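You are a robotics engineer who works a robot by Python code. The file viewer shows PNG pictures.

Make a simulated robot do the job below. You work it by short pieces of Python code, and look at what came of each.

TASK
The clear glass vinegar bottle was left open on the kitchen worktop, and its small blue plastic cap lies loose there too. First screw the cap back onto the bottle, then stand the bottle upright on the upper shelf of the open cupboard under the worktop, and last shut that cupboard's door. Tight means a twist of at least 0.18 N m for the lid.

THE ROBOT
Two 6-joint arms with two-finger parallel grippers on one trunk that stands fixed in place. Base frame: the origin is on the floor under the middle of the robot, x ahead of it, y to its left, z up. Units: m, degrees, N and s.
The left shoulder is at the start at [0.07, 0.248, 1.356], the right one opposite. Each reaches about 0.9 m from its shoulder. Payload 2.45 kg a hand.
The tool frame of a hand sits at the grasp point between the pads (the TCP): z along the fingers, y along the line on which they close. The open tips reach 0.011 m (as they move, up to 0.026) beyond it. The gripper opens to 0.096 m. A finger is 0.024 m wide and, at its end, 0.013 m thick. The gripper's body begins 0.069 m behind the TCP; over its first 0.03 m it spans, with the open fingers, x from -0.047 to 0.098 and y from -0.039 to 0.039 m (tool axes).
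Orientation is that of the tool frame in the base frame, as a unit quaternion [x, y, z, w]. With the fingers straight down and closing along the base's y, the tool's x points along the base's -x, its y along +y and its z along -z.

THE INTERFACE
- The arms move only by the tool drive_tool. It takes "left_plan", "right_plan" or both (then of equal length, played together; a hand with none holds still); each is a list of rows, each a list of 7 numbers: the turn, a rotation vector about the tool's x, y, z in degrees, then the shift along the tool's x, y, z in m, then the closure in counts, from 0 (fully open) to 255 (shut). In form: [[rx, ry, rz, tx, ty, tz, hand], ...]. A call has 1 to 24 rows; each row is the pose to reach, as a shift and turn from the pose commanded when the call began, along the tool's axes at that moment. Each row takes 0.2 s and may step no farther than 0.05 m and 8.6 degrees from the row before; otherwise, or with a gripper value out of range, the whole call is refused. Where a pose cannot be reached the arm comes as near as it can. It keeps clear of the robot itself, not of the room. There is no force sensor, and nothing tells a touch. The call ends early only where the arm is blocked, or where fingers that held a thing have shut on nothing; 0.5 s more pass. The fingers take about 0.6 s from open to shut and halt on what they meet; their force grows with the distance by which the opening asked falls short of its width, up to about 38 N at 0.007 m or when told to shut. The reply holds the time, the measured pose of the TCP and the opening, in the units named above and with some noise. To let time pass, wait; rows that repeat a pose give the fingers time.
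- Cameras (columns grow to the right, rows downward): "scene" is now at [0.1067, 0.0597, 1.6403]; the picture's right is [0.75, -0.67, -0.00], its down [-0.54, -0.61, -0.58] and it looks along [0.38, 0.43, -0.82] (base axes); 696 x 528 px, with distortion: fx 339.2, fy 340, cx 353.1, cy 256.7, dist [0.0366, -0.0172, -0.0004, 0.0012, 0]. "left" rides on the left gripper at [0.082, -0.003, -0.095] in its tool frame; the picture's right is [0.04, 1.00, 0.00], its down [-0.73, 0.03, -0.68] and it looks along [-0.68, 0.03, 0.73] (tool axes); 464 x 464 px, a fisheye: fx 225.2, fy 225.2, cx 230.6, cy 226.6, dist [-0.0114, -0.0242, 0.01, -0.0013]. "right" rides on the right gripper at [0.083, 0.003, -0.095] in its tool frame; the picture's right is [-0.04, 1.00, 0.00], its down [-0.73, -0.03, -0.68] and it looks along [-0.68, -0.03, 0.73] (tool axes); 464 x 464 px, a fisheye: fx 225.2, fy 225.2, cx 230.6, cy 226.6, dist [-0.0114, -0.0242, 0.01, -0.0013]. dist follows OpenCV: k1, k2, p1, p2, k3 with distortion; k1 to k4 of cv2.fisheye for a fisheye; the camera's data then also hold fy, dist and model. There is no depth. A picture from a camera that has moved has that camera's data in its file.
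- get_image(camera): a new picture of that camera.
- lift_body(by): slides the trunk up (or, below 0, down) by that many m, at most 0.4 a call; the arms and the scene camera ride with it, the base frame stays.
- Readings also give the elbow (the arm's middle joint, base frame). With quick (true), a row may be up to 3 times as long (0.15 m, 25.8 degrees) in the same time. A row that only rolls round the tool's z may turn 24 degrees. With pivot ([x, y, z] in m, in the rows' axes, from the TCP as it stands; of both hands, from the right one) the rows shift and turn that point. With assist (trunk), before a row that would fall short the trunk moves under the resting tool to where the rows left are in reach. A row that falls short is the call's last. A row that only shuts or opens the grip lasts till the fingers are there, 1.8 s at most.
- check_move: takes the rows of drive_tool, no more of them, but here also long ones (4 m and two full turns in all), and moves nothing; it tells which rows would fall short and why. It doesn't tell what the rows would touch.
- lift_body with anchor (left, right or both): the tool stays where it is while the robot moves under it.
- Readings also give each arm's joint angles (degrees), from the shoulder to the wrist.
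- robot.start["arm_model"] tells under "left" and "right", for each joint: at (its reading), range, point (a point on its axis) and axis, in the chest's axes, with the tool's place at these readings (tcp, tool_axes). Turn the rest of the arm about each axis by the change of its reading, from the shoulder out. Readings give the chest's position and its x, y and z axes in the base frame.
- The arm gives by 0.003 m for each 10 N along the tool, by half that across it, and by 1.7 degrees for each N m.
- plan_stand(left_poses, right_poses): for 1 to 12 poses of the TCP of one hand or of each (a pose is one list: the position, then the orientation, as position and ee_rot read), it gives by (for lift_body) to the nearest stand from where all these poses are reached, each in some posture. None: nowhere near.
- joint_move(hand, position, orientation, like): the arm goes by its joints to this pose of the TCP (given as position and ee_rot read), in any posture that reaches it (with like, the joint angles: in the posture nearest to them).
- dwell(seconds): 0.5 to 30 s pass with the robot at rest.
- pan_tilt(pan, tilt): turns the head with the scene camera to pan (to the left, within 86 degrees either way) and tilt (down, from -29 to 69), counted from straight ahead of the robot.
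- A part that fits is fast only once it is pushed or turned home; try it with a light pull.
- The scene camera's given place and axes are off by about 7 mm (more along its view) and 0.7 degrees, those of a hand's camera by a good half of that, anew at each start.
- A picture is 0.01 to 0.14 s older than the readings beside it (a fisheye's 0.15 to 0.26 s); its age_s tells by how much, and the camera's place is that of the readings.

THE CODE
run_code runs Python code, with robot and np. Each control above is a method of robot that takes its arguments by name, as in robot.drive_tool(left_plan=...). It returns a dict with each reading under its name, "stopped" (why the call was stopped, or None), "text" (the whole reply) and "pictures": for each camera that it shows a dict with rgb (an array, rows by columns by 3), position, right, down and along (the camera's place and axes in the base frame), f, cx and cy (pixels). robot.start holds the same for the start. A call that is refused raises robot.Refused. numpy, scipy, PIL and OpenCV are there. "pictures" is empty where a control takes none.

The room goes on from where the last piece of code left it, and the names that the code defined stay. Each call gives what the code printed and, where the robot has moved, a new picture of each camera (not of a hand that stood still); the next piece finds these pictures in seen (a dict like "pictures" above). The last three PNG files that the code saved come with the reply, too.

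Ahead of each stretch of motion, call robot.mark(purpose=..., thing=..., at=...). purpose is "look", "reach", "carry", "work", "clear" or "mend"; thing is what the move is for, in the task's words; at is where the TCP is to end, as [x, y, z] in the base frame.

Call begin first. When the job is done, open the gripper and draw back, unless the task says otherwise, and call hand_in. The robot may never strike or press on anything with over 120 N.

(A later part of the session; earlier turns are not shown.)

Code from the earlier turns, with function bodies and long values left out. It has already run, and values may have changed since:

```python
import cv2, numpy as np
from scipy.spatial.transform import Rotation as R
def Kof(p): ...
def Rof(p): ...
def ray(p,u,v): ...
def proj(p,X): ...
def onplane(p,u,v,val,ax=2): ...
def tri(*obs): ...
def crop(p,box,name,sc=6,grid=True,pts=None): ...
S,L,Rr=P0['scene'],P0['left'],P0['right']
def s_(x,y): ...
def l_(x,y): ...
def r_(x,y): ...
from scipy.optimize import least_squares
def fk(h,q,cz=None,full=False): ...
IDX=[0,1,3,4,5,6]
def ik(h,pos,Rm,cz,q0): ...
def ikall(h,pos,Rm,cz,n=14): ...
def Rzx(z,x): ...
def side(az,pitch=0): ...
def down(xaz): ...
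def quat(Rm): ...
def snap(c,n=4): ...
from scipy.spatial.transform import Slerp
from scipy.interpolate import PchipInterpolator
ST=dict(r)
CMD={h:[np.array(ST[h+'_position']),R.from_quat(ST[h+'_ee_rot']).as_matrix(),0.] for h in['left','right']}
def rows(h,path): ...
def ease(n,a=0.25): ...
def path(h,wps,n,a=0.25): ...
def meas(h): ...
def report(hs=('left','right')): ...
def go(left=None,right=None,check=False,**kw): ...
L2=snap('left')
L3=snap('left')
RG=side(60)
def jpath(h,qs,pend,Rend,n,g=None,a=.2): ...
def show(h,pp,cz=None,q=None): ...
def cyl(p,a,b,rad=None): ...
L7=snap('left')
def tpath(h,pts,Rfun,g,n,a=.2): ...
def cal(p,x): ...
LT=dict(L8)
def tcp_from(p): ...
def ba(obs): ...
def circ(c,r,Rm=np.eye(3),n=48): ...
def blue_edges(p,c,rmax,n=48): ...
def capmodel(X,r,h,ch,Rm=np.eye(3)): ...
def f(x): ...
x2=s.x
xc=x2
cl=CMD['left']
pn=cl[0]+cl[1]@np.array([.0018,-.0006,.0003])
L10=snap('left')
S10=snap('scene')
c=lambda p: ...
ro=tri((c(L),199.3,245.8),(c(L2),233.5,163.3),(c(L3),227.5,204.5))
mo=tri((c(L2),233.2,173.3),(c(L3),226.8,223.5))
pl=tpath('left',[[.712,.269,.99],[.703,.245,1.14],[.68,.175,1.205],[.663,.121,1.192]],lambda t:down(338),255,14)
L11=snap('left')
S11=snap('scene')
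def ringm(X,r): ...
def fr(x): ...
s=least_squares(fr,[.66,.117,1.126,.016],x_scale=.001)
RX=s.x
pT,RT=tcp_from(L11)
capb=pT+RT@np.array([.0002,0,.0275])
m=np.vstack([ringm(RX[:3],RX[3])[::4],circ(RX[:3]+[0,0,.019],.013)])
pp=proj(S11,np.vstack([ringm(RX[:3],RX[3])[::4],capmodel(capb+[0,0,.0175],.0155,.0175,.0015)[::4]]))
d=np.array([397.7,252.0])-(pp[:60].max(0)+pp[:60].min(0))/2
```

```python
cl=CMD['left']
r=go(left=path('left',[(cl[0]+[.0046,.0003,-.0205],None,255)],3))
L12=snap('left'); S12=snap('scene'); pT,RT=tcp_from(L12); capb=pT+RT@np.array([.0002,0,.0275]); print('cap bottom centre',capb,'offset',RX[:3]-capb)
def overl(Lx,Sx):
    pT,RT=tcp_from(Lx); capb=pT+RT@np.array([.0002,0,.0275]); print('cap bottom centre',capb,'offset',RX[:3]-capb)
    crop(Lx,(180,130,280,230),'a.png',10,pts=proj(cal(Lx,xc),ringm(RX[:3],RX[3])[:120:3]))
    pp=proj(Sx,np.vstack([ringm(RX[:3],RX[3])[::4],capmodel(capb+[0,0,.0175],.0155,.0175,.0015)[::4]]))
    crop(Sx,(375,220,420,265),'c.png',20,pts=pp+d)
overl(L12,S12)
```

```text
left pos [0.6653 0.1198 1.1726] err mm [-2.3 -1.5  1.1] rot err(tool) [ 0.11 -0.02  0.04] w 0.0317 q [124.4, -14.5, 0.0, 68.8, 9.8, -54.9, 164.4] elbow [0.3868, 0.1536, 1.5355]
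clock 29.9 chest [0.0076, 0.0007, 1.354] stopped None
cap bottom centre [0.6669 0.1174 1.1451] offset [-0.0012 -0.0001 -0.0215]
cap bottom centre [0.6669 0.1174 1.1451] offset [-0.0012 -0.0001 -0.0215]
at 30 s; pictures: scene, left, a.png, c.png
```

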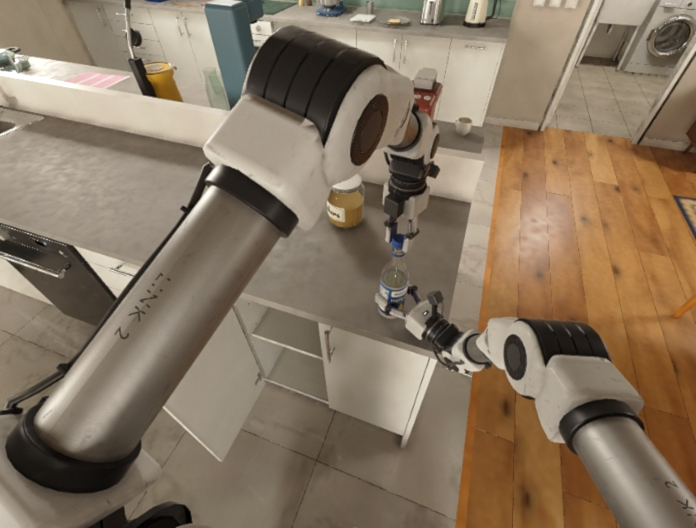

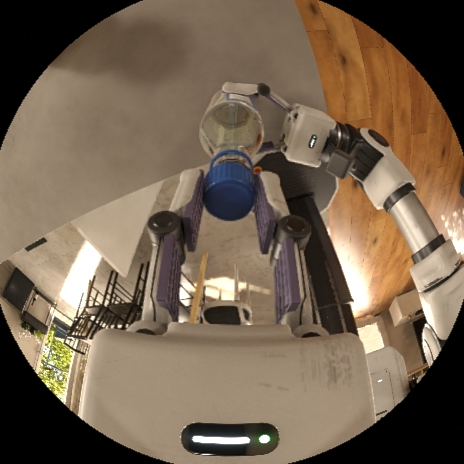

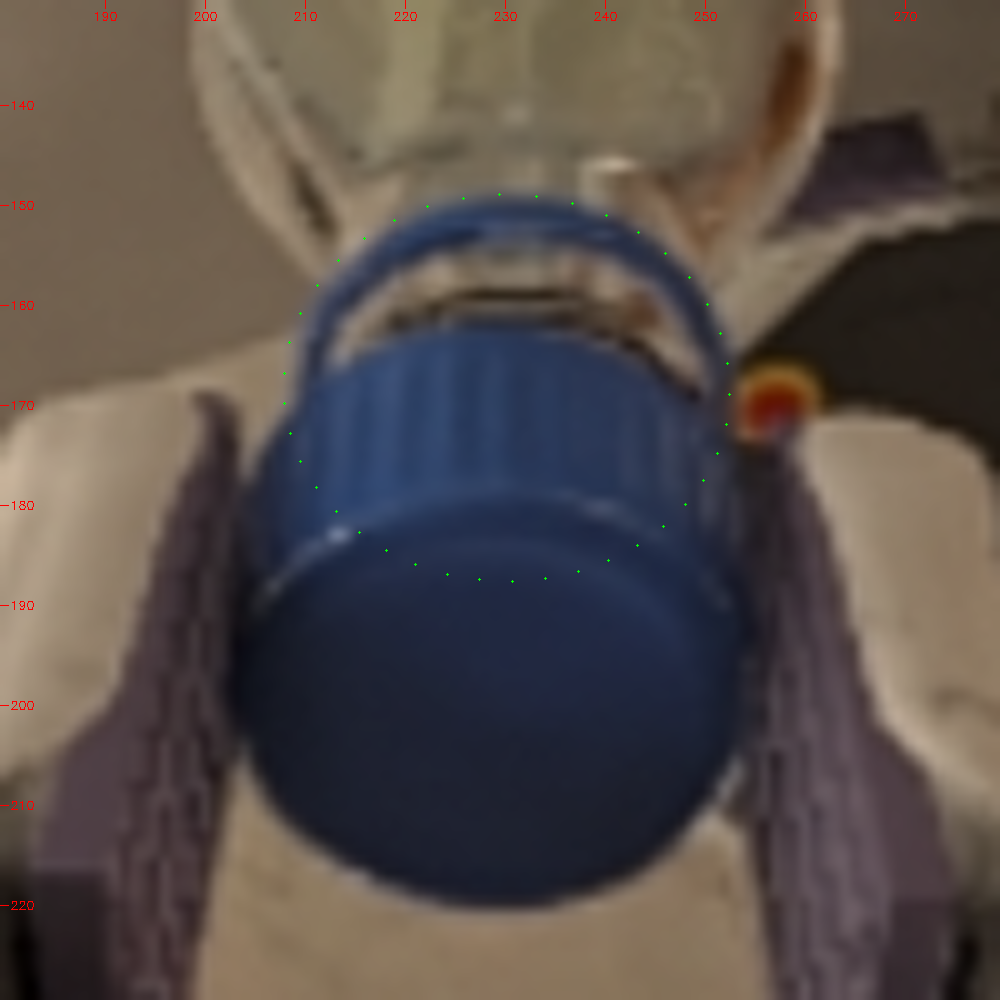

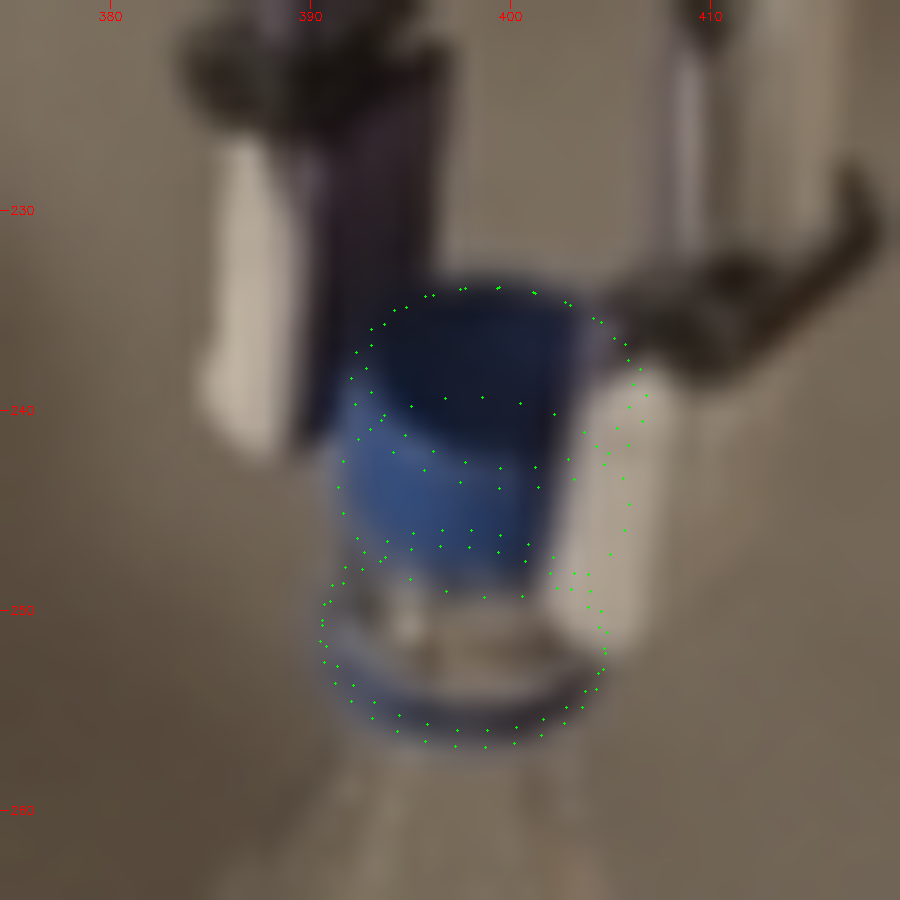

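```python
cl=CMD['left']
r=go(left=[(cl[0]+[-.0017,-.0003,-dz],cl[1],255) for dz in(.0005,.004,.009,.013,.016)])
L13=snap('left'); S13=snap('scene'); R13=snap('right'); overl(L13,S13); print(CMD['left'][0],tcp_from(L13)[0]); report(['right'])
```

```text
left pos [0.6639 0.119  1.1581] err mm [-2.  -2.   2.6] rot err(tool) [0.02 0.11 0.04] w 0.0317 q [123.3, -14.6, 0.0, 69.4, 9.8, -53.0, 164.4] elbow [0.3898, 0.1522, 1.529]
clock 31.2 chest [0.0072, 0.0008, 1.3542] stopped None
cap bottom centre [0.6651 0.1175 1.1315] offset [ 0.0007 -0.0002 -0.0079]
[0.6659 0.121  1.1555] [0.6648 0.1176 1.159 ]
right pos [0.6634 0.1157 0.9801] err mm [-1.1 -0.5  0.1] rot err(tool) [ 0.2  -0.09  0.33] w 0.0647 q [78.6, -18.6, 0.0, 55.2, 134.9, -70.1, 14.1] elbow [0.4109, -0.132, 1.2548]
clock 31.2 chest [0.0072, 0.0008, 1.3542] stopped None
at 31 s; pictures: scene, right, left, a.png, c.png
```

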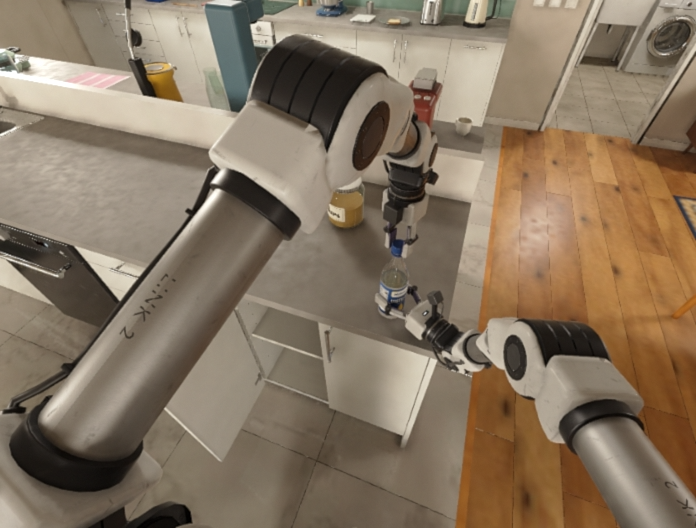

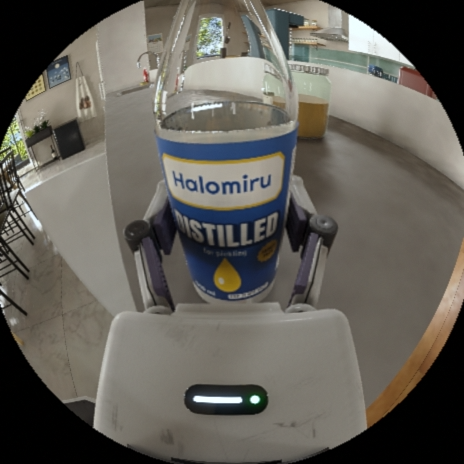

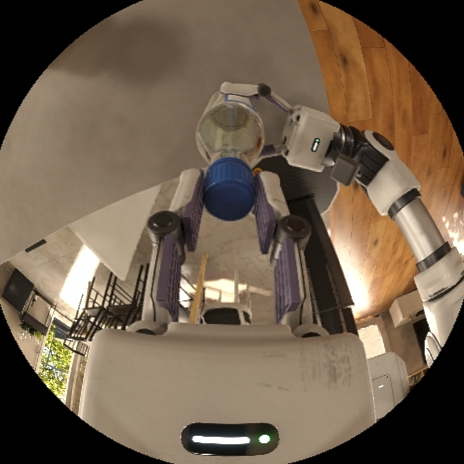

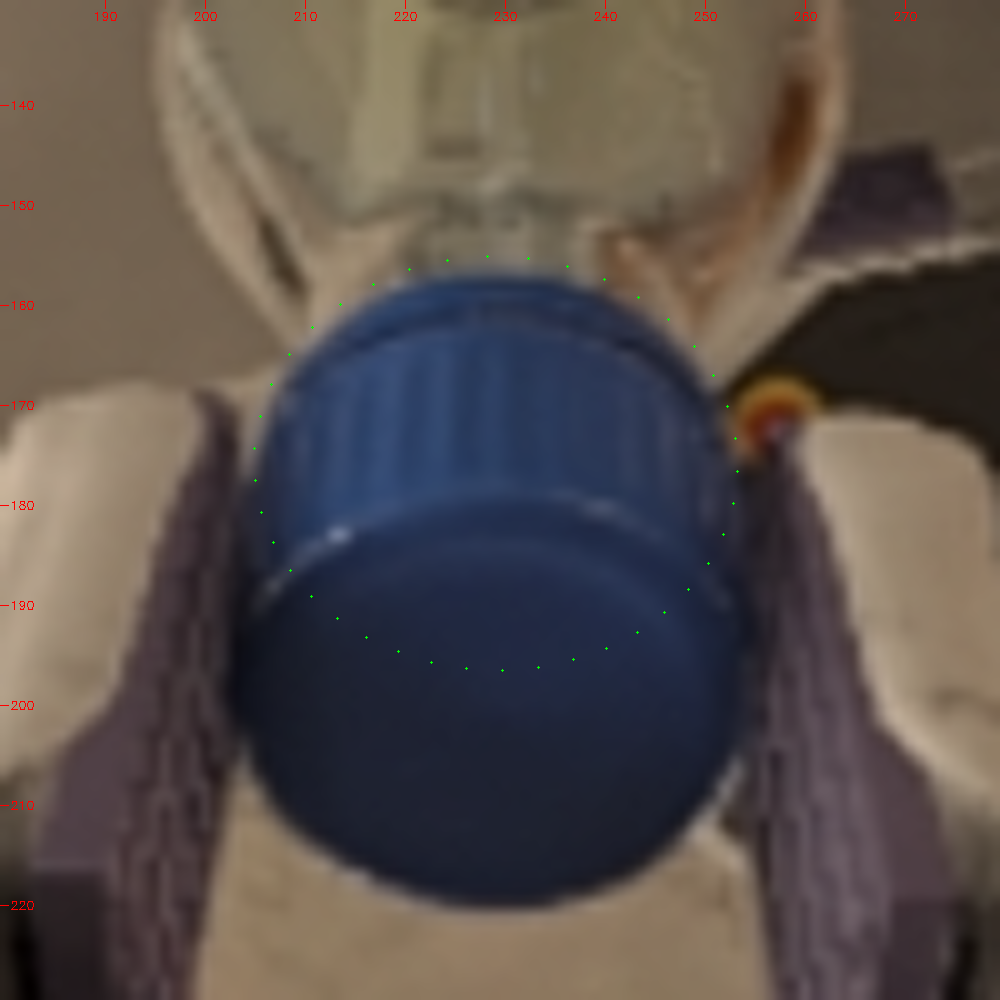

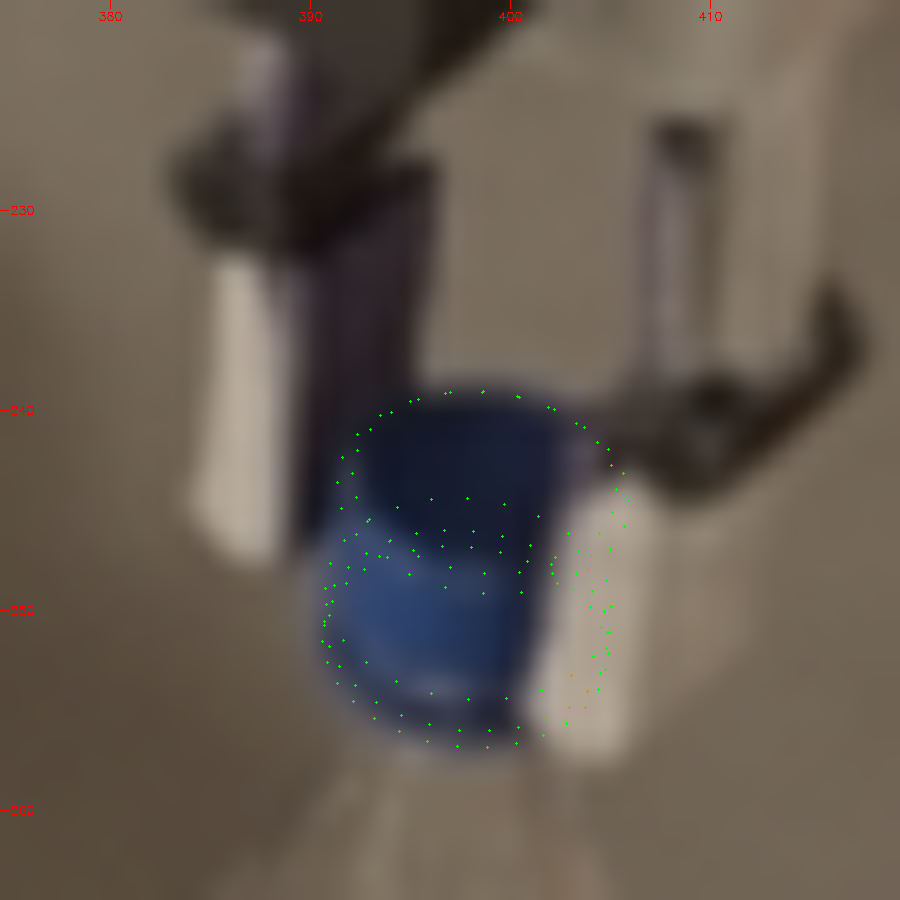

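```python
robot.mark(purpose='work',thing='blue cap',at=[.664,.119,1.155])
P_S=CMD['left'][0].copy(); ANG=0
def turn(to,step=20,pitch=.003):
    global ANG
    n=int(np.ceil(abs(to-ANG)/step)); a=np.linspace(ANG,to,n+1)[1:]
    r=go(left=[(P_S-[0,0,pitch*x/360],down(338-x),255) for x in a]); ANG=to; report(['right']); return r
try: r=turn(240)
except robot.Refused as e: print('refused',e)
L14=snap('left'); S14=snap('scene'); R14=snap('right')
def lag(Lx):
    pT,RT=tcp_from(Lx); print('tcp',pT,'d mm',((pT-CMD['left'][0])*1000).round(1),'rot',np.degrees(R.from_matrix(CMD['left'][1].T@RT).as_rotvec()).round(2))
lag(L14); crop(L14,(180,130,280,230),'a.png',10); crop(S14,(375,220,420,265),'c.png',20)
```

```text
left pos [0.6639 0.1192 1.1555] err mm [-2.  -1.8  2. ] rot err(tool) [-0.23 -0.26 -0.19] w 0.0317 q [123.1, -14.5, 0.0, 69.7, 10.1, -52.5, -75.6] elbow [0.3894, 0.1523, 1.5279]
clock 34.0 chest [0.0074, 0.0007, 1.3541] stopped None
right pos [0.663  0.1159 0.9795] err mm [-1.5 -0.3 -0.5] rot err(tool) [-0.2  -0.18  0.01] w 0.0647 q [78.8, -18.7, 0.0, 55.6, 135.2, -70.1, 13.7] elbow [0.4131, -0.1259, 1.2584]
clock 34.0 chest [0.0074, 0.0007, 1.3541] stopped None
tcp [0.6641 0.1184 1.1562] d mm [-1.8 -2.6  2.7] rot [-0.28 -0.25 -0.32]
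at 34 s; pictures: scene, right, left, a.png, c.png
```

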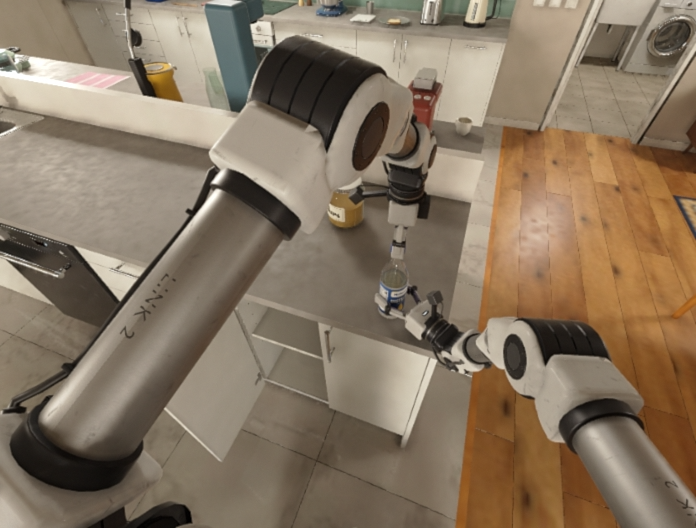

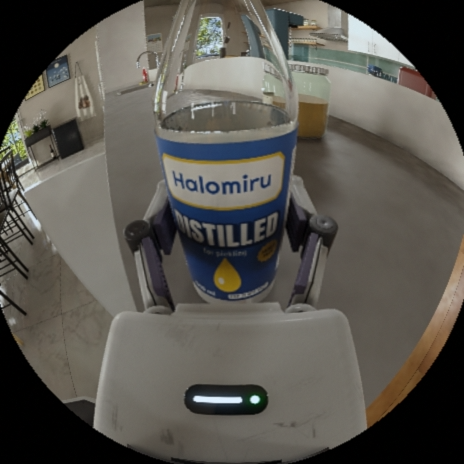

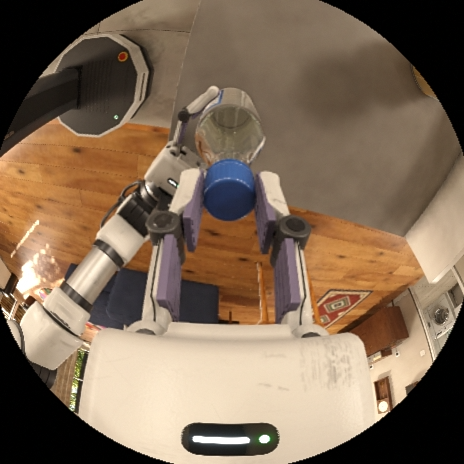

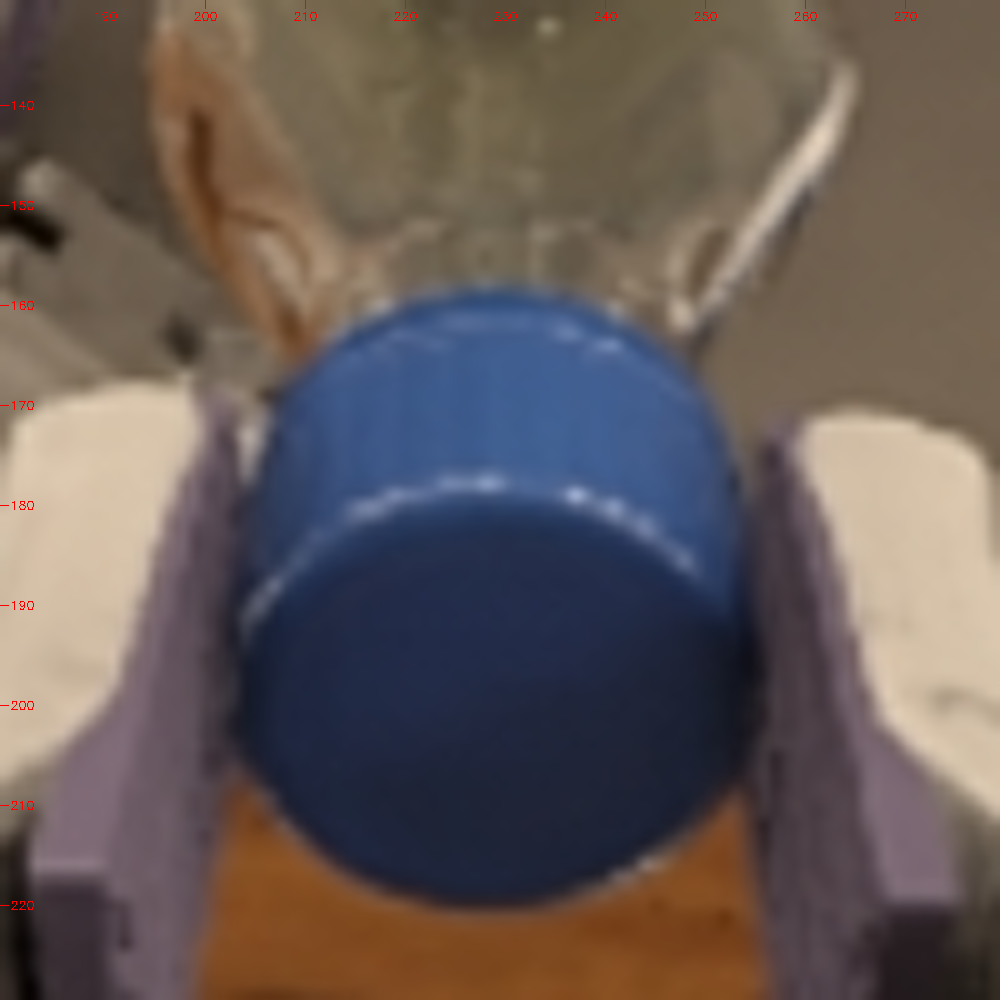

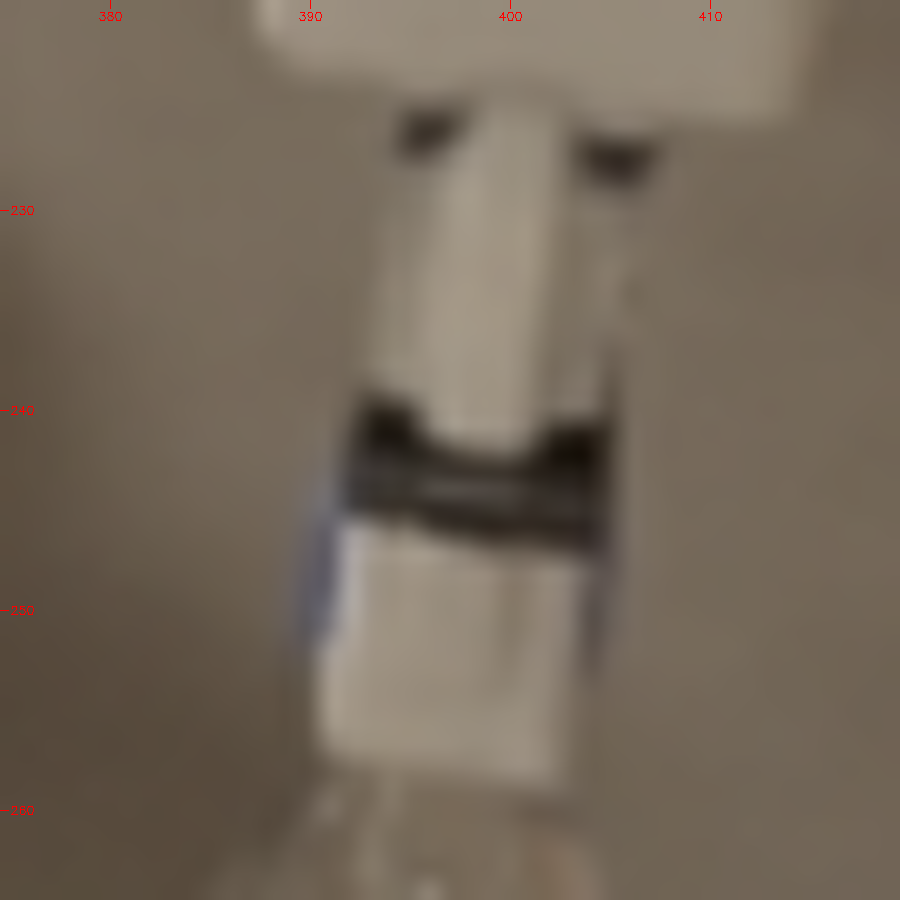

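```python
print(np.degrees(R.from_matrix(down(338).T@tcp_from(L13)[1]).as_rotvec()))
r=turn(295,step=14)
L15=snap('left'); S15=snap('scene'); R15=snap('right')
def shift(a,b,box):
    x0,y0,x1,y1=box; A=cv2.cvtColor(a['rgb'],cv2.COLOR_RGB2GRAY).astype(np.float32)[y0:y1,x0:x1]; Bb=cv2.cvtColor(b['rgb'],cv2.COLOR_RGB2GRAY).astype(np.float32)[y0:y1,x0:x1]
    return np.round(cv2.phaseCorrelate(A,Bb,cv2.createHanningWindow((x1-x0,y1-y0),cv2.CV_32F))[0],2)
lag(L15); print('label',shift(R13,R14,(185,150,270,260)),shift(R13,R15,(185,150,270,260)),'bg',shift(R13,R14,(20,90,110,170)),shift(R13,R15,(20,90,110,170)))
crop(L15,(180,130,280,230),'a.png',10)
```

```text
[ 0.0342  0.2687 -0.1106]
left pos [0.6636 0.1197 1.1551] err mm [-2.3 -1.3  2.1] rot err(tool) [-0.36 -0.02 -1.41] w 0.0304 q [123.1, -14.5, 0.0, 69.8, 10.0, -52.2, -129.5] elbow [0.3894, 0.1523, 1.5279]
clock 35.3 chest [0.0064, 0.0004, 1.3542] stopped None
right pos [0.6627 0.1158 0.9796] err mm [-1.8 -0.4 -0.4] rot err(tool) [-1.32 -0.27 -0.31] w 0.0639 q [79.0, -19.0, 0.0, 56.5, 137.0, -70.2, 12.3] elbow [0.4131, -0.1286, 1.2548]
clock 35.3 chest [0.0064, 0.0004, 1.3542] stopped None
tcp [0.6637 0.119  1.1564] d mm [-2.2 -2.   3.4] rot [-0.41  0.2  -1.39]
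label [0.04 0.  ] [-2.13  1.09] bg [-0.89 -0.22] [-3.91  0.96]
at 35 s; pictures: scene, right, left, a.png
```

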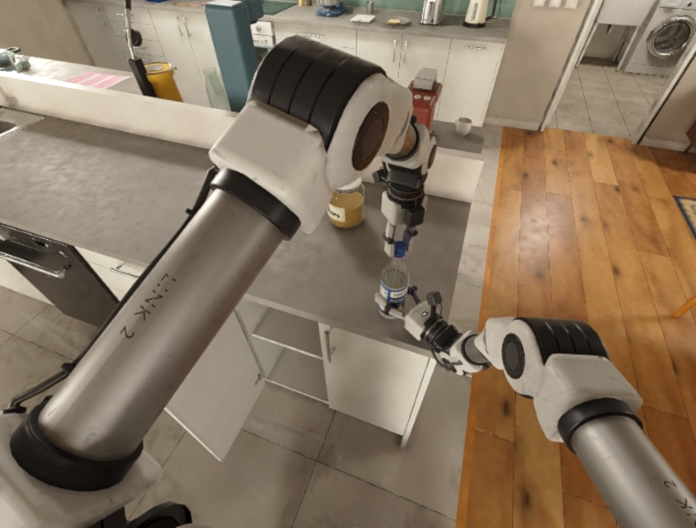

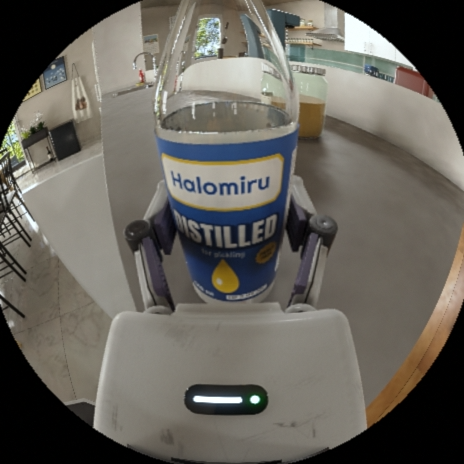

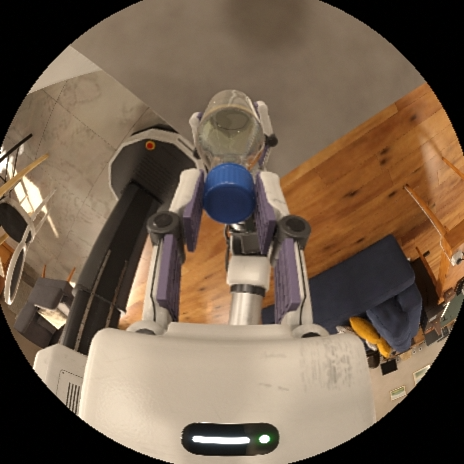

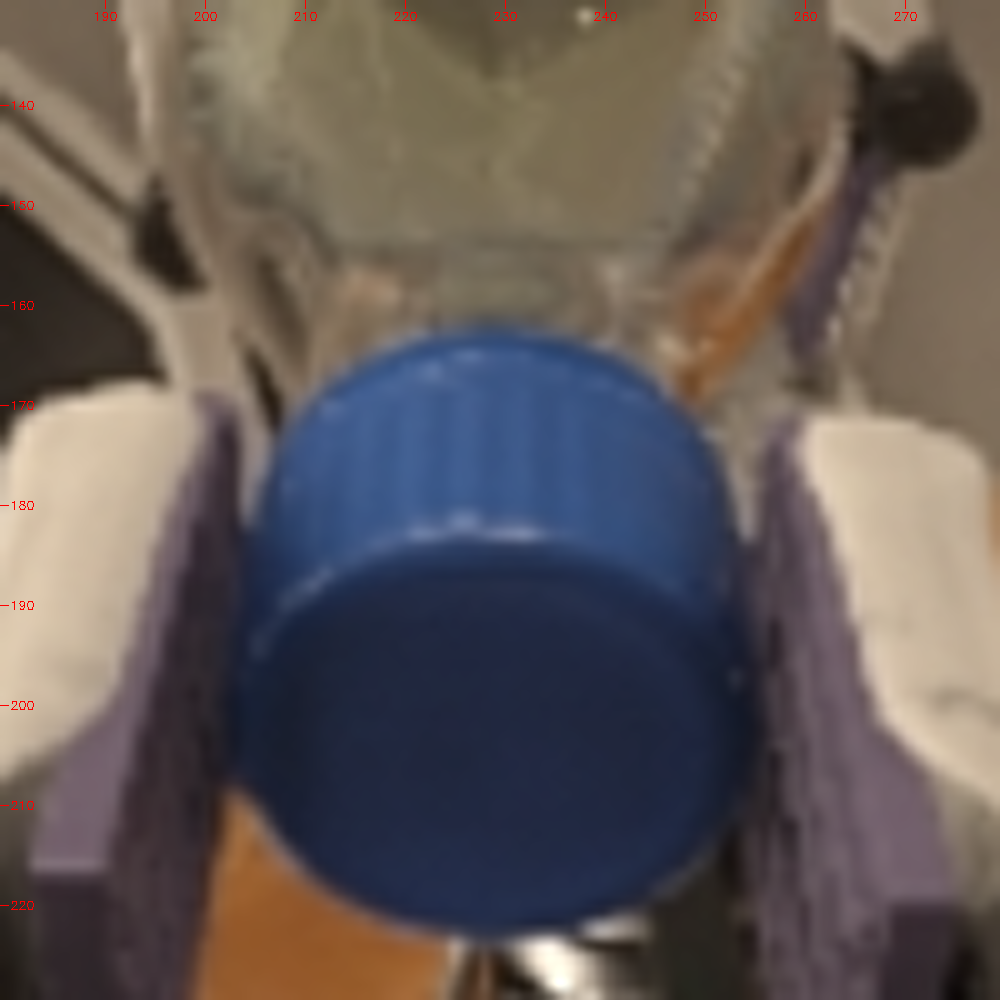

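```python
for az in [-60,-45,-30,-15,0,10,20]:
    for pit in [0,15]:
        o=[]
        for q0 in ([90,-12,0,90,-20,85,-160],[90,-12,0,90,20,85,160],[90,-12,0,90,-150,-85,-10],[90,-12,0,90,150,-85,10]):
            q,e=ik('left',np.array([.664,.119,.995]),side(az,pit),1.355,q0)
            if e<1e-3:o.append(q[IDX].round(0))
        print('B',az,pit,o)
for cz in [.9,.75,.6]:
  for az,y in [(-30,.42),(-15,.44),(0,.46),(15,.48),(30,.5)]:
    o=[]
    for q0 in ([110,20,0,90,-20,70,-160],[110,20,0,90,20,70,160],[110,20,0,90,-150,-70,-10],[110,20,0,90,150,-70,10]):
        q,e=ik('left',np.array([.72,y,.61]),side(az,0),cz,q0)
        if e<1e-3:o.append(q[IDX].round(0)); el=fk('left',q,cz,True)[2][3].round(2)
    print('C',cz,az,o,el)
```

```text
B -60 0 [array([  84.,    5.,   66.,  -66.,   83., -164.]), array([ 84.,   5.,  66., 114., -83.,  16.])]
B -60 15 [array([  92.,    5.,   76.,  -70.,   69., -164.]), array([ 92.,   5.,  76., 110., -69.,  16.])]
B -45 0 [array([ 86.,   2.,  78., 133., -85.,   6.])]
B -45 15 [array([ 94.,   2.,  86., 132., -69.,   6.])]
B -30 0 [array([ 87.,  -3.,  85., 153., -88.,   1.])]
B -30 15 [array([ 95.,  -4.,  93., 154., -73.,   1.])]
B -15 0 []
B -15 15 []
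B 0 0 [array([  87.,  -18.,   87., -162.,  -90.,   -1.])]
B 0 15 [array([  96.,  -20.,   94., -161.,  -73.,    1.])]
B 10 0 [array([  87.,  -22.,   83., -148.,  -88.,   -3.])]
B 10 15 []
B 20 0 []
B 20 15 []
C 0.9 -30 [array([  91.,   31.,   64.,  -63.,   77., -156.]), array([ 91.,  31.,  64., 117., -77.,  24.])] [0.4  0.44 0.87]
C 0.9 -15 [array([  94.,   30.,   74.,  -47.,   75., -167.]), array([ 94.,  30.,  74., 133., -75.,  13.])] [0.4  0.44 0.89]
C 0.9 0 [array([ 95.,  27.,  79., 152., -75.,   5.])] [0.41 0.42 0.9 ]
C 0.9 15 [] [0.41 0.42 0.9 ]
C 0.9 30 [] [0.41 0.42 0.9 ]
C 0.75 -30 [array([ 116.,   37.,   82.,  -74.,   65., -157.]), array([ 116.,   37.,   82.,  -74.,   65., -157.]), array([116.,  37.,  82., 106., -65.,  23.])] [0.35 0.48 0.85]
C 0.75 -15 [array([ 119.,   37.,   90.,  -54.,   62., -172.]), array([119.,  37.,  90., 126., -62.,   8.])] [0.35 0.48 0.87]
C 0.75 0 [array([120.,  34.,  96., 147., -64.,  -3.])] [0.36 0.46 0.88]
C 0.75 15 [array([120.,  29.,  97., -11.,  69., 170.])] [0.37 0.43 0.89]
C 0.75 30 [array([118.,  23.,  95.,  10.,  71., 166.])] [0.39 0.4  0.88]
C 0.6 -30 [array([ 137.,   40.,   87.,  -84.,   50., -147.]), array([ 137.,   40.,   87.,  -84.,   50., -147.]), array([137.,  40.,  87.,  96., -50.,  33.])] [0.29 0.49 0.79]
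C 0.6 -15 [array([ 141.,   40.,   95.,  -59.,   44., -169.]), array([141.,  40.,  95., 121., -44.,  11.])] [0.28 0.49 0.8 ]
C 0.6 0 [array([142.,  37., 100., -31.,  47., 171.]), array([142.,  37., 100., 149., -47.,  -9.])] [0.28 0.48 0.82]
C 0.6 15 [array([141.,  31., 102.,  -7.,  53., 160.])] [0.3  0.44 0.83]
C 0.6 30 [array([138.,  25., 100.,  14.,  59., 154.])] [0.32 0.41 0.83]
at 35 s; pictures: none, as the robot has not moved
```

```python
def boxpts(x,y,z,n=4): return np.array(np.meshgrid(np.linspace(*x,n),np.linspace(*y,n),np.linspace(*z,n))).reshape(3,-1).T
def handpts(g):
    w=.096*(1-g/255)/2; tip=.011+.015*min(1,g/110)
    P=[boxpts((-.012,.012),(s*w,s*(w+.014)),(tip-.045,tip)) for s in(1,-1)]+[boxpts((-.014,.014),(s*w,s*(w+.026)),(tip-.06,tip-.04),3) for s in(1,-1)]
    return np.vstack(P),np.vstack([boxpts((-.055,.04),(-.04,.04),(-.15,-.069),5),boxpts((.06,.11),(-.02,.02),(-.125,-.069))])
def armballs(h,q,cz):
    pts=fk(h,q,cz,True)[2]; B_=[(pts[1]+(pts[3]-pts[1])*t,.06) for t in np.linspace(0,.8,6)]+[(pts[3],.085)]+[(pts[4]+(pts[5]-pts[4])*t,.055) for t in np.linspace(0,1,6)]
    return B_
def dbox(P,lo,hi): 
    P=np.atleast_2d(P); dd=np.maximum(np.array(lo)-P,P-np.array(hi)); return np.linalg.norm(np.maximum(dd,0),axis=1)+np.minimum(dd.max(1),0)
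def dbottle(P,c,z0):
    P=np.atleast_2d(P); zs=np.linspace(0,.239,40); rs=np.interp(zs,[0,.135,.205,.239],[.033,.033,.016,.016]); rr=np.linalg.norm(P[:,:2]-c,axis=1)
    return np.min(np.hypot(np.maximum(rr[:,None]-rs,0),P[:,2:3]-z0-zs),1)
BC=np.array([.6645,.119]); LG=side(-45); preL=np.r_[BC+[.002,.002],1.0]-.085*LG[:,2]
cl,cr=CMD['left'],CMD['right']
sl=Slerp([0,1],R.from_matrix([cl[1],LG]))
n=23; u=ease(n,.18); P=PchipInterpolator([0,.13,.38,.7,1],[cl[0],[.664,.123,1.195],[.625,.165,1.185],[.593,.194,1.08],preL])(u)
ur=np.r_[0,0,ease(n-2,.15)]
pl=[(cl[0],cl[1],105)]+[(p,sl(min(1,t)).as_matrix(),105*(1-min(1,t))) for p,t in zip(P,ur)]
endR=np.array([.50,-.13,1.0])
pr=[(cr[0],cr[1],255),(cr[0],cr[1],40),(cr[0],cr[1],0),(cr[0],cr[1],0),(cr[0],cr[1],0)]+[(p,r_,0) for p,r_,g in path('right',[(cr[0]-.10*RG[:,2],None,0),(endR,None,0)],14)]
pr+=[pr[-1]]*(24-len(pr))
show('left',pl); print(ik('right',endR,RG,1.355,ST['right_joint angles']))
from scipy.spatial.distance import cdist
for a,b in zip(pl,pr):
    A=np.vstack(handpts(a[2]))@a[1].T+a[0]; Bp=np.vstack(handpts(min(b[2],80)))@b[1].T+b[0]
    print('%.3f %.3f %.3f'%(dbottle(A,BC,.908).min(),cdist(A,Bp).min(),A[:,2].min()),end=' | ')
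go(left=pl,right=pr,check=True)
print([onplane(S,u_,v_,0).round(2) for u_,v_ in[(98,420),(68,361),(40,301),(12,252)]])
```

```text
[0.666 0.121 1.153] z [ 0.  0. -1.] x [0.73 0.68 0.  ] st 0.000 0.0 [ 121.  -14.   67.    9.  -54. -130.] 0.000 el [0.4  0.16 1.52]
[0.666 0.121 1.156] z [ 0.  0. -1.] x [0.73 0.68 0.  ] st 0.003 0.0 [ 122.  -14.   67.    9.  -54. -130.] 0.000 el [0.4  0.16 1.52]
[0.666 0.121 1.165] z [ 0.  0. -1.] x [0.73 0.68 0.  ] st 0.009 0.0 [ 123.  -14.   67.    9.  -55. -130.] 0.000 el [0.4  0.16 1.52]
[0.665 0.121 1.178] z [ 0.02 -0.   -1.  ] x [0.74 0.67 0.01] st 0.014 1.1 [ 124.  -14.   68.    9.  -55. -131.] 0.000 el [0.39 0.16 1.53]
[0.665 0.122 1.192] z [ 0.06 -0.   -1.  ] x [0.76 0.65 0.04] st 0.014 3.2 [ 127.  -14.   71.   10.  -52. -134.] 0.000 el [0.38 0.16 1.55]
[0.663 0.124 1.195] z [ 0.14 -0.01 -0.99] x [0.79 0.61 0.1 ] st 0.004 5.3 [ 130.  -15.   77.   12.  -45. -138.] 0.000 el [0.37 0.15 1.56]
[0.656 0.132 1.194] z [ 0.23 -0.02 -0.97] x [0.81 0.56 0.18] st 0.010 6.6 [ 133.  -15.   85.   15.  -35. -146.] 0.000 el [0.36 0.15 1.58]
[0.646 0.142 1.192] z [ 0.32 -0.04 -0.95] x [0.83 0.5  0.25] st 0.015 6.7 [ 136.  -14.   93.   22.  -25. -157.] 0.000 el [0.35 0.15 1.59]
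[0.636 0.154 1.189] z [ 0.4  -0.07 -0.91] x [0.83 0.45 0.33] st 0.016 6.7 [ 138.  -14.  100.   33.  -16. -172.] 0.004 el [0.34 0.16 1.6 ]
[0.627 0.163 1.186] z [ 0.48 -0.1  -0.87] x [0.82 0.39 0.41] st 0.013 6.7 [ 139.  -14.  102.   30.  -12. -172.] 0.024 el [0.34 0.16 1.61]
[0.62 0.17 1.18] z [ 0.56 -0.13 -0.82] x [0.8  0.34 0.49] st 0.011 6.7 [ 138.  -15.  105.   27.   -7. -172.] 0.043 el [0.34 0.15 1.61]
[0.613 0.177 1.166] z [ 0.62 -0.17 -0.76] x [0.77 0.29 0.56] st 0.017 6.7 [ 137.   -8.  117.  -29.   23. -128.] 0.000 el [0.35 0.2  1.6 ]
[0.606 0.183 1.147] z [ 0.68 -0.22 -0.7 ] x [0.73 0.24 0.63] st 0.021 6.7 [ 133.   -5.  120.  -23.   34. -142.] 0.000 el [0.37 0.22 1.59]
[0.6   0.188 1.125] z [ 0.73 -0.27 -0.63] x [0.69 0.2  0.7 ] st 0.023 6.7 [ 128.   -1.  122.  -22.   45. -151.] 0.000 el [0.39 0.24 1.56]
[0.595 0.192 1.104] z [ 0.76 -0.32 -0.56] x [0.63 0.15 0.76] st 0.022 6.7 [ 123.    2.  122.  -24.   55. -159.] 0.000 el [0.4  0.26 1.53]
[0.593 0.194 1.084] z [ 0.79 -0.37 -0.49] x [0.56 0.11 0.82] st 0.019 6.7 [ 117.    5.  121.  -28.   63. -164.] 0.000 el [0.42 0.28 1.5 ]
[0.593 0.194 1.069] z [ 0.81 -0.42 -0.41] x [0.49 0.08 0.87] st 0.016 6.7 [ 112.    7.  118.  -32.   70. -169.] 0.000 el [0.43 0.3  1.47]
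[0.594 0.193 1.054] z [ 0.81 -0.48 -0.33] x [0.4  0.05 0.91] st 0.015 6.7 [ 107.    9.  115.  -37.   75. -172.] 0.002 el [0.43 0.31 1.43]
[0.595 0.192 1.039] z [ 0.81 -0.53 -0.25] x [0.32 0.03 0.95] st 0.015 6.7 [ 103.   11.  109.  -43.   78. -172.] 0.011 el [0.44 0.32 1.4 ]
[0.598 0.189 1.025] z [ 0.79 -0.59 -0.18] x [0.23 0.01 0.97] st 0.014 6.7 [  98.   12.  103.  -49.   82. -172.] 0.017 el [0.44 0.32 1.37]
[0.601 0.186 1.014] z [ 0.76 -0.64 -0.1 ] x [0.14 0.   0.99] st 0.012 6.6 [  93.   12.   96.  -54.   85. -172.] 0.022 el [0.44 0.33 1.35]
[0.604 0.184 1.006] z [ 0.73 -0.68 -0.04] x [0.06 0.   1.  ] st 0.009 5.3 [  90.   12.   90.  -58.   88. -172.] 0.024 el [0.44 0.33 1.32]
[0.606 0.182 1.002] z [ 0.71 -0.7  -0.01] x [ 0.02 -0.    1.  ] st 0.005 3.2 [  88.   12.   86.  -59.   89. -172.] 0.025 el [0.44 0.33 1.31]
[0.606 0.181 1.   ] z [ 0.71 -0.71  0.  ] x [-0.  0.  1.] st 0.002 1.1 [  87.   12.   85.  -60.   90. -172.] 0.025 el [0.44 0.33 1.3 ]
(array([ 87.7624,  10.1747,   0.    , 101.4251, 109.2385, -94.9464,
       -12.7188]), np.float64(7.169594009195604e-14))
0.012 0.065 1.128 | 0.012 0.066 1.131 | 0.012 0.072 1.139 | 0.013 0.082 1.153 | 0.024 0.094 1.165 | 0.027 0.100 1.166 | 0.027 0.108 1.162 | 0.027 0.123 1.158 | 0.026 0.146 1.154 | 0.028 0.170 1.150 | 0.029 0.192 1.142 | 0.027 0.206 1.128 | 0.025 0.209 1.109 | 0.034 0.214 1.088 | 0.044 0.225 1.068 | 0.048 0.236 1.050 | 0.050 0.246 1.037 | 0.050 0.251 1.017 | 0.050 0.252 0.997 | 0.051 0.251 0.978 | 0.053 0.251 0.963 | 0.053 0.250 0.953 | 0.054 0.249 0.947 | 0.054 0.249 0.945 | left hand would fall short: row 10, 11, 12, 13, 14, 15, 16, 17, 18, 19, 20, 21, 22, 23, 24 (row 10: joint 6 at its end (1 is at the shoulder); short by 0.016 m and 8.0 degrees; another posture of the arm reaches the last pose; with assist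 the robot looks for a place from which the rows are in reach)
[array([-0.54,  1.02,  0.  ]), array([-0.56,  1.38,  0.  ]), array([-0.57,  1.82,  0.  ]), array([-0.6 ,  2.29,  0.  ])]
at 35 s; pictures: scene
```

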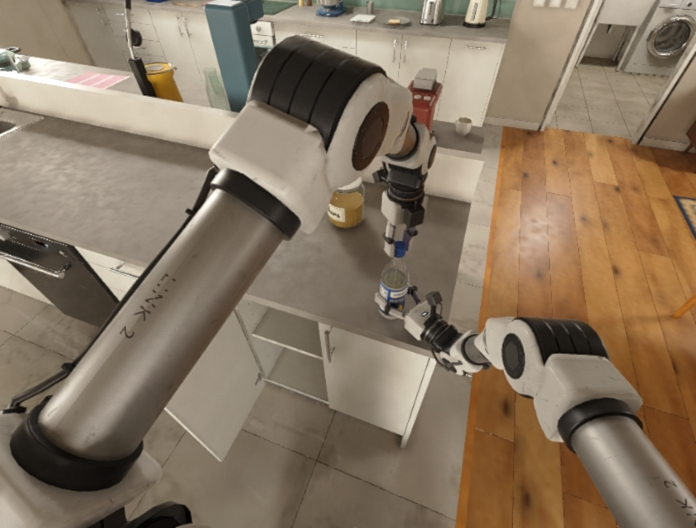

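```python
def both(p,az,cz,pit=0):
    o=[]
    for q0 in ([100,20,0,90,-60,70,-160],[100,20,0,90,130,-70,10]):
        q,e=ik('left',np.array(p,float),side(az,pit),cz,q0); o.append((q[IDX].round(0),round(float(e),3)))
    print(p,az,cz,o,fk('left',q,cz,True)[2][[3,5]].round(2).tolist())
both([.622,.193,1.0],-60,1.355); both([.664,.119,1.0],-60,1.355)
for az in(-60,-45,-30):
    both([.48,.36,1.04],az,1.355); both([.48,.40,.64],az,.955)
for az in(-30,-20,-10):
    both([.50,.43,.64],az,.955);both([.6,.43,.64],az,.955);both([.72,.43,.61],az,.955)
for p,az in [([.3,.5,.6],-45),([.21,.62,.6],-55),([.36,.70,.6],-55),([.43,.45,.6],-35),([.585,.38,.6],-20)]: both(p,az,.955)
```

```text
[0.622, 0.193, 1.0] -60 1.355 [(array([  86.,   15.,   75.,  -75.,   88., -169.]), 0.0), (array([ 86.,  15.,  75., 105., -88.,  11.]), 0.0)] [[0.43, 0.34, 1.3], [0.52, 0.37, 1.0]]
[0.664, 0.119, 1.0] -60 1.355 [(array([  84.,    5.,   67.,  -66.,   83., -164.]), 0.0), (array([ 84.,   5.,  67., 114., -83.,  16.]), 0.0)] [[0.44, 0.28, 1.29], [0.56, 0.3, 1.0]]
[0.48, 0.36, 1.04] -60 1.355 [(array([  96.,   47.,   90., -108.,   87., -172.]), 0.012), (array([ 95.,  47.,  91.,  73., -87.,   3.]), 0.0)] [[0.33, 0.52, 1.35], [0.38, 0.54, 1.04]]
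[0.48, 0.4, 0.64] -60 0.955 [(array([  95.,   50.,   85., -110.,   89., -171.]), 0.0), (array([ 95.,  50.,  85.,  70., -89.,   8.]), 0.0)] [[0.32, 0.54, 0.94], [0.38, 0.58, 0.64]]
[0.48, 0.36, 1.04] -45 1.355 [(array([  98.,   49.,   96., -100.,   83., -172.]), 0.038), (array([ 96.,  49., 102.,  87., -85.,  -7.]), 0.0)] [[0.32, 0.53, 1.35], [0.33, 0.51, 1.04]]
[0.48, 0.4, 0.64] -45 0.955 [(array([  98.,   53.,   93., -102.,   84., -172.]), 0.024), (array([ 97.,  53.,  96.,  82., -84.,  -1.]), 0.0)] [[0.3, 0.55, 0.95], [0.33, 0.55, 0.64]]
[0.48, 0.36, 1.04] -30 1.355 [(array([  97.,   49.,  100.,  -88.,   84., -172.]), 0.066), (array([ 95.,  47., 111., 104., -91., -18.]), 0.0)] [[0.33, 0.52, 1.35], [0.3, 0.46, 1.04]]
[0.48, 0.4, 0.64] -30 0.955 [(array([  98.,   54.,   97.,  -92.,   83., -172.]), 0.051), (array([ 96.,  53., 106.,  98., -87., -13.]), 0.0)] [[0.3, 0.55, 0.95], [0.3, 0.5, 0.64]]
[0.5, 0.43, 0.64] -30 0.955 [(array([  96.,   53.,   93.,  -89.,   85., -172.]), 0.035), (array([ 97.,  54., 100.,  97., -85.,  -6.]), 0.0)] [[0.3, 0.55, 0.95], [0.32, 0.53, 0.64]]
[0.6, 0.43, 0.64] -30 0.955 [(array([  94.,   41.,   84.,  -72.,   85., -172.]), 0.003), (array([ 94.,  41.,  85., 109., -85.,   7.]), 0.0)] [[0.36, 0.49, 0.94], [0.42, 0.53, 0.64]]
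[0.72, 0.43, 0.61] -30 0.955 [(array([  79.,   28.,   50.,  -60.,   78., -151.]), 0.0), (array([ 79.,  28.,  50., 120., -78.,  28.]), 0.0)] [[0.39, 0.43, 0.86], [0.54, 0.53, 0.61]]
[0.5, 0.43, 0.64] -20 0.955 [(array([  94.,   51.,   95.,  -79.,   89., -172.]), 0.053), (array([ 96.,  52., 106., 109., -89., -13.]), 0.0)] [[0.31, 0.54, 0.95], [0.31, 0.5, 0.64]]
[0.6, 0.43, 0.64] -20 0.955 [(array([  93.,   39.,   87.,  -62.,   87., -172.]), 0.02), (array([ 95.,  39.,  92., 121., -86.,   0.]), 0.0)] [[0.36, 0.49, 0.95], [0.41, 0.5, 0.64]]
[0.72, 0.43, 0.61] -20 0.955 [(array([  83.,   27.,   61.,  -49.,   77., -161.]), 0.0), (array([ 83.,  27.,  61., 131., -77.,  19.]), 0.0)] [[0.4, 0.42, 0.88], [0.53, 0.5, 0.61]]
[0.5, 0.43, 0.64] -10 0.955 [(array([  88.,   44.,   98.,  -60.,  101., -172.]), 0.068), (array([ 95.,  48., 111., 122., -96., -17.]), 0.0)] [[0.33, 0.53, 0.95], [0.3, 0.47, 0.64]]
[0.6, 0.43, 0.64] -10 0.955 [(array([  92.,   36.,   90.,  -49.,   90., -172.]), 0.035), (array([ 95.,  36.,  97., 134., -90.,  -4.]), 0.0)] [[0.38, 0.47, 0.95], [0.4, 0.47, 0.64]]
[0.72, 0.43, 0.61] -10 0.955 [(array([  85.,   25.,   68.,  -36.,   77., -168.]), 0.0), (array([ 85.,  25.,  68., 144., -77.,  12.]), 0.0)] [[0.41, 0.41, 0.9], [0.52, 0.47, 0.61]]
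[0.3, 0.5, 0.6] -45 0.955 [(array([ 124.,  108.,   88., -159.,   69., -154.]), 0.0), (array([ 82.,  72.,  88.,  63., -96.,  -4.]), 0.0)] [[0.18, 0.61, 0.91], [0.15, 0.65, 0.6]]
[0.21, 0.62, 0.6] -55 0.955 [(array([  67.,   74.,   61., -122.,  115., -172.]), 0.025), (array([  66.,   74.,   62.,   59., -115.,    5.]), 0.023)] [[0.15, 0.61, 0.89], [0.09, 0.78, 0.63]]
[0.36, 0.7, 0.6] -55 0.955 [(array([  55.,   62.,   32.,  -88.,  115., -145.]), 0.048), (array([  55.,   62.,   32.,   92., -115.,   35.]), 0.048)] [[0.2, 0.58, 0.83], [0.23, 0.83, 0.64]]
[0.43, 0.45, 0.6] -35 0.955 [(array([  87.,   57.,   88.,  -97.,   92., -172.]), 0.037), (array([ 87.,  57.,  94.,  88., -93.,  -6.]), 0.0)] [[0.27, 0.56, 0.91], [0.26, 0.57, 0.6]]
[0.585, 0.38, 0.6] -20 0.955 [(array([  85.,   31.,   87.,  -54.,   94., -172.]), 0.031), (array([ 88.,  31.,  93., 129., -94.,  -3.]), 0.0)] [[0.39, 0.44, 0.91], [0.39, 0.45, 0.6]]
at 35 s; pictures: none, as the robot has not moved
```

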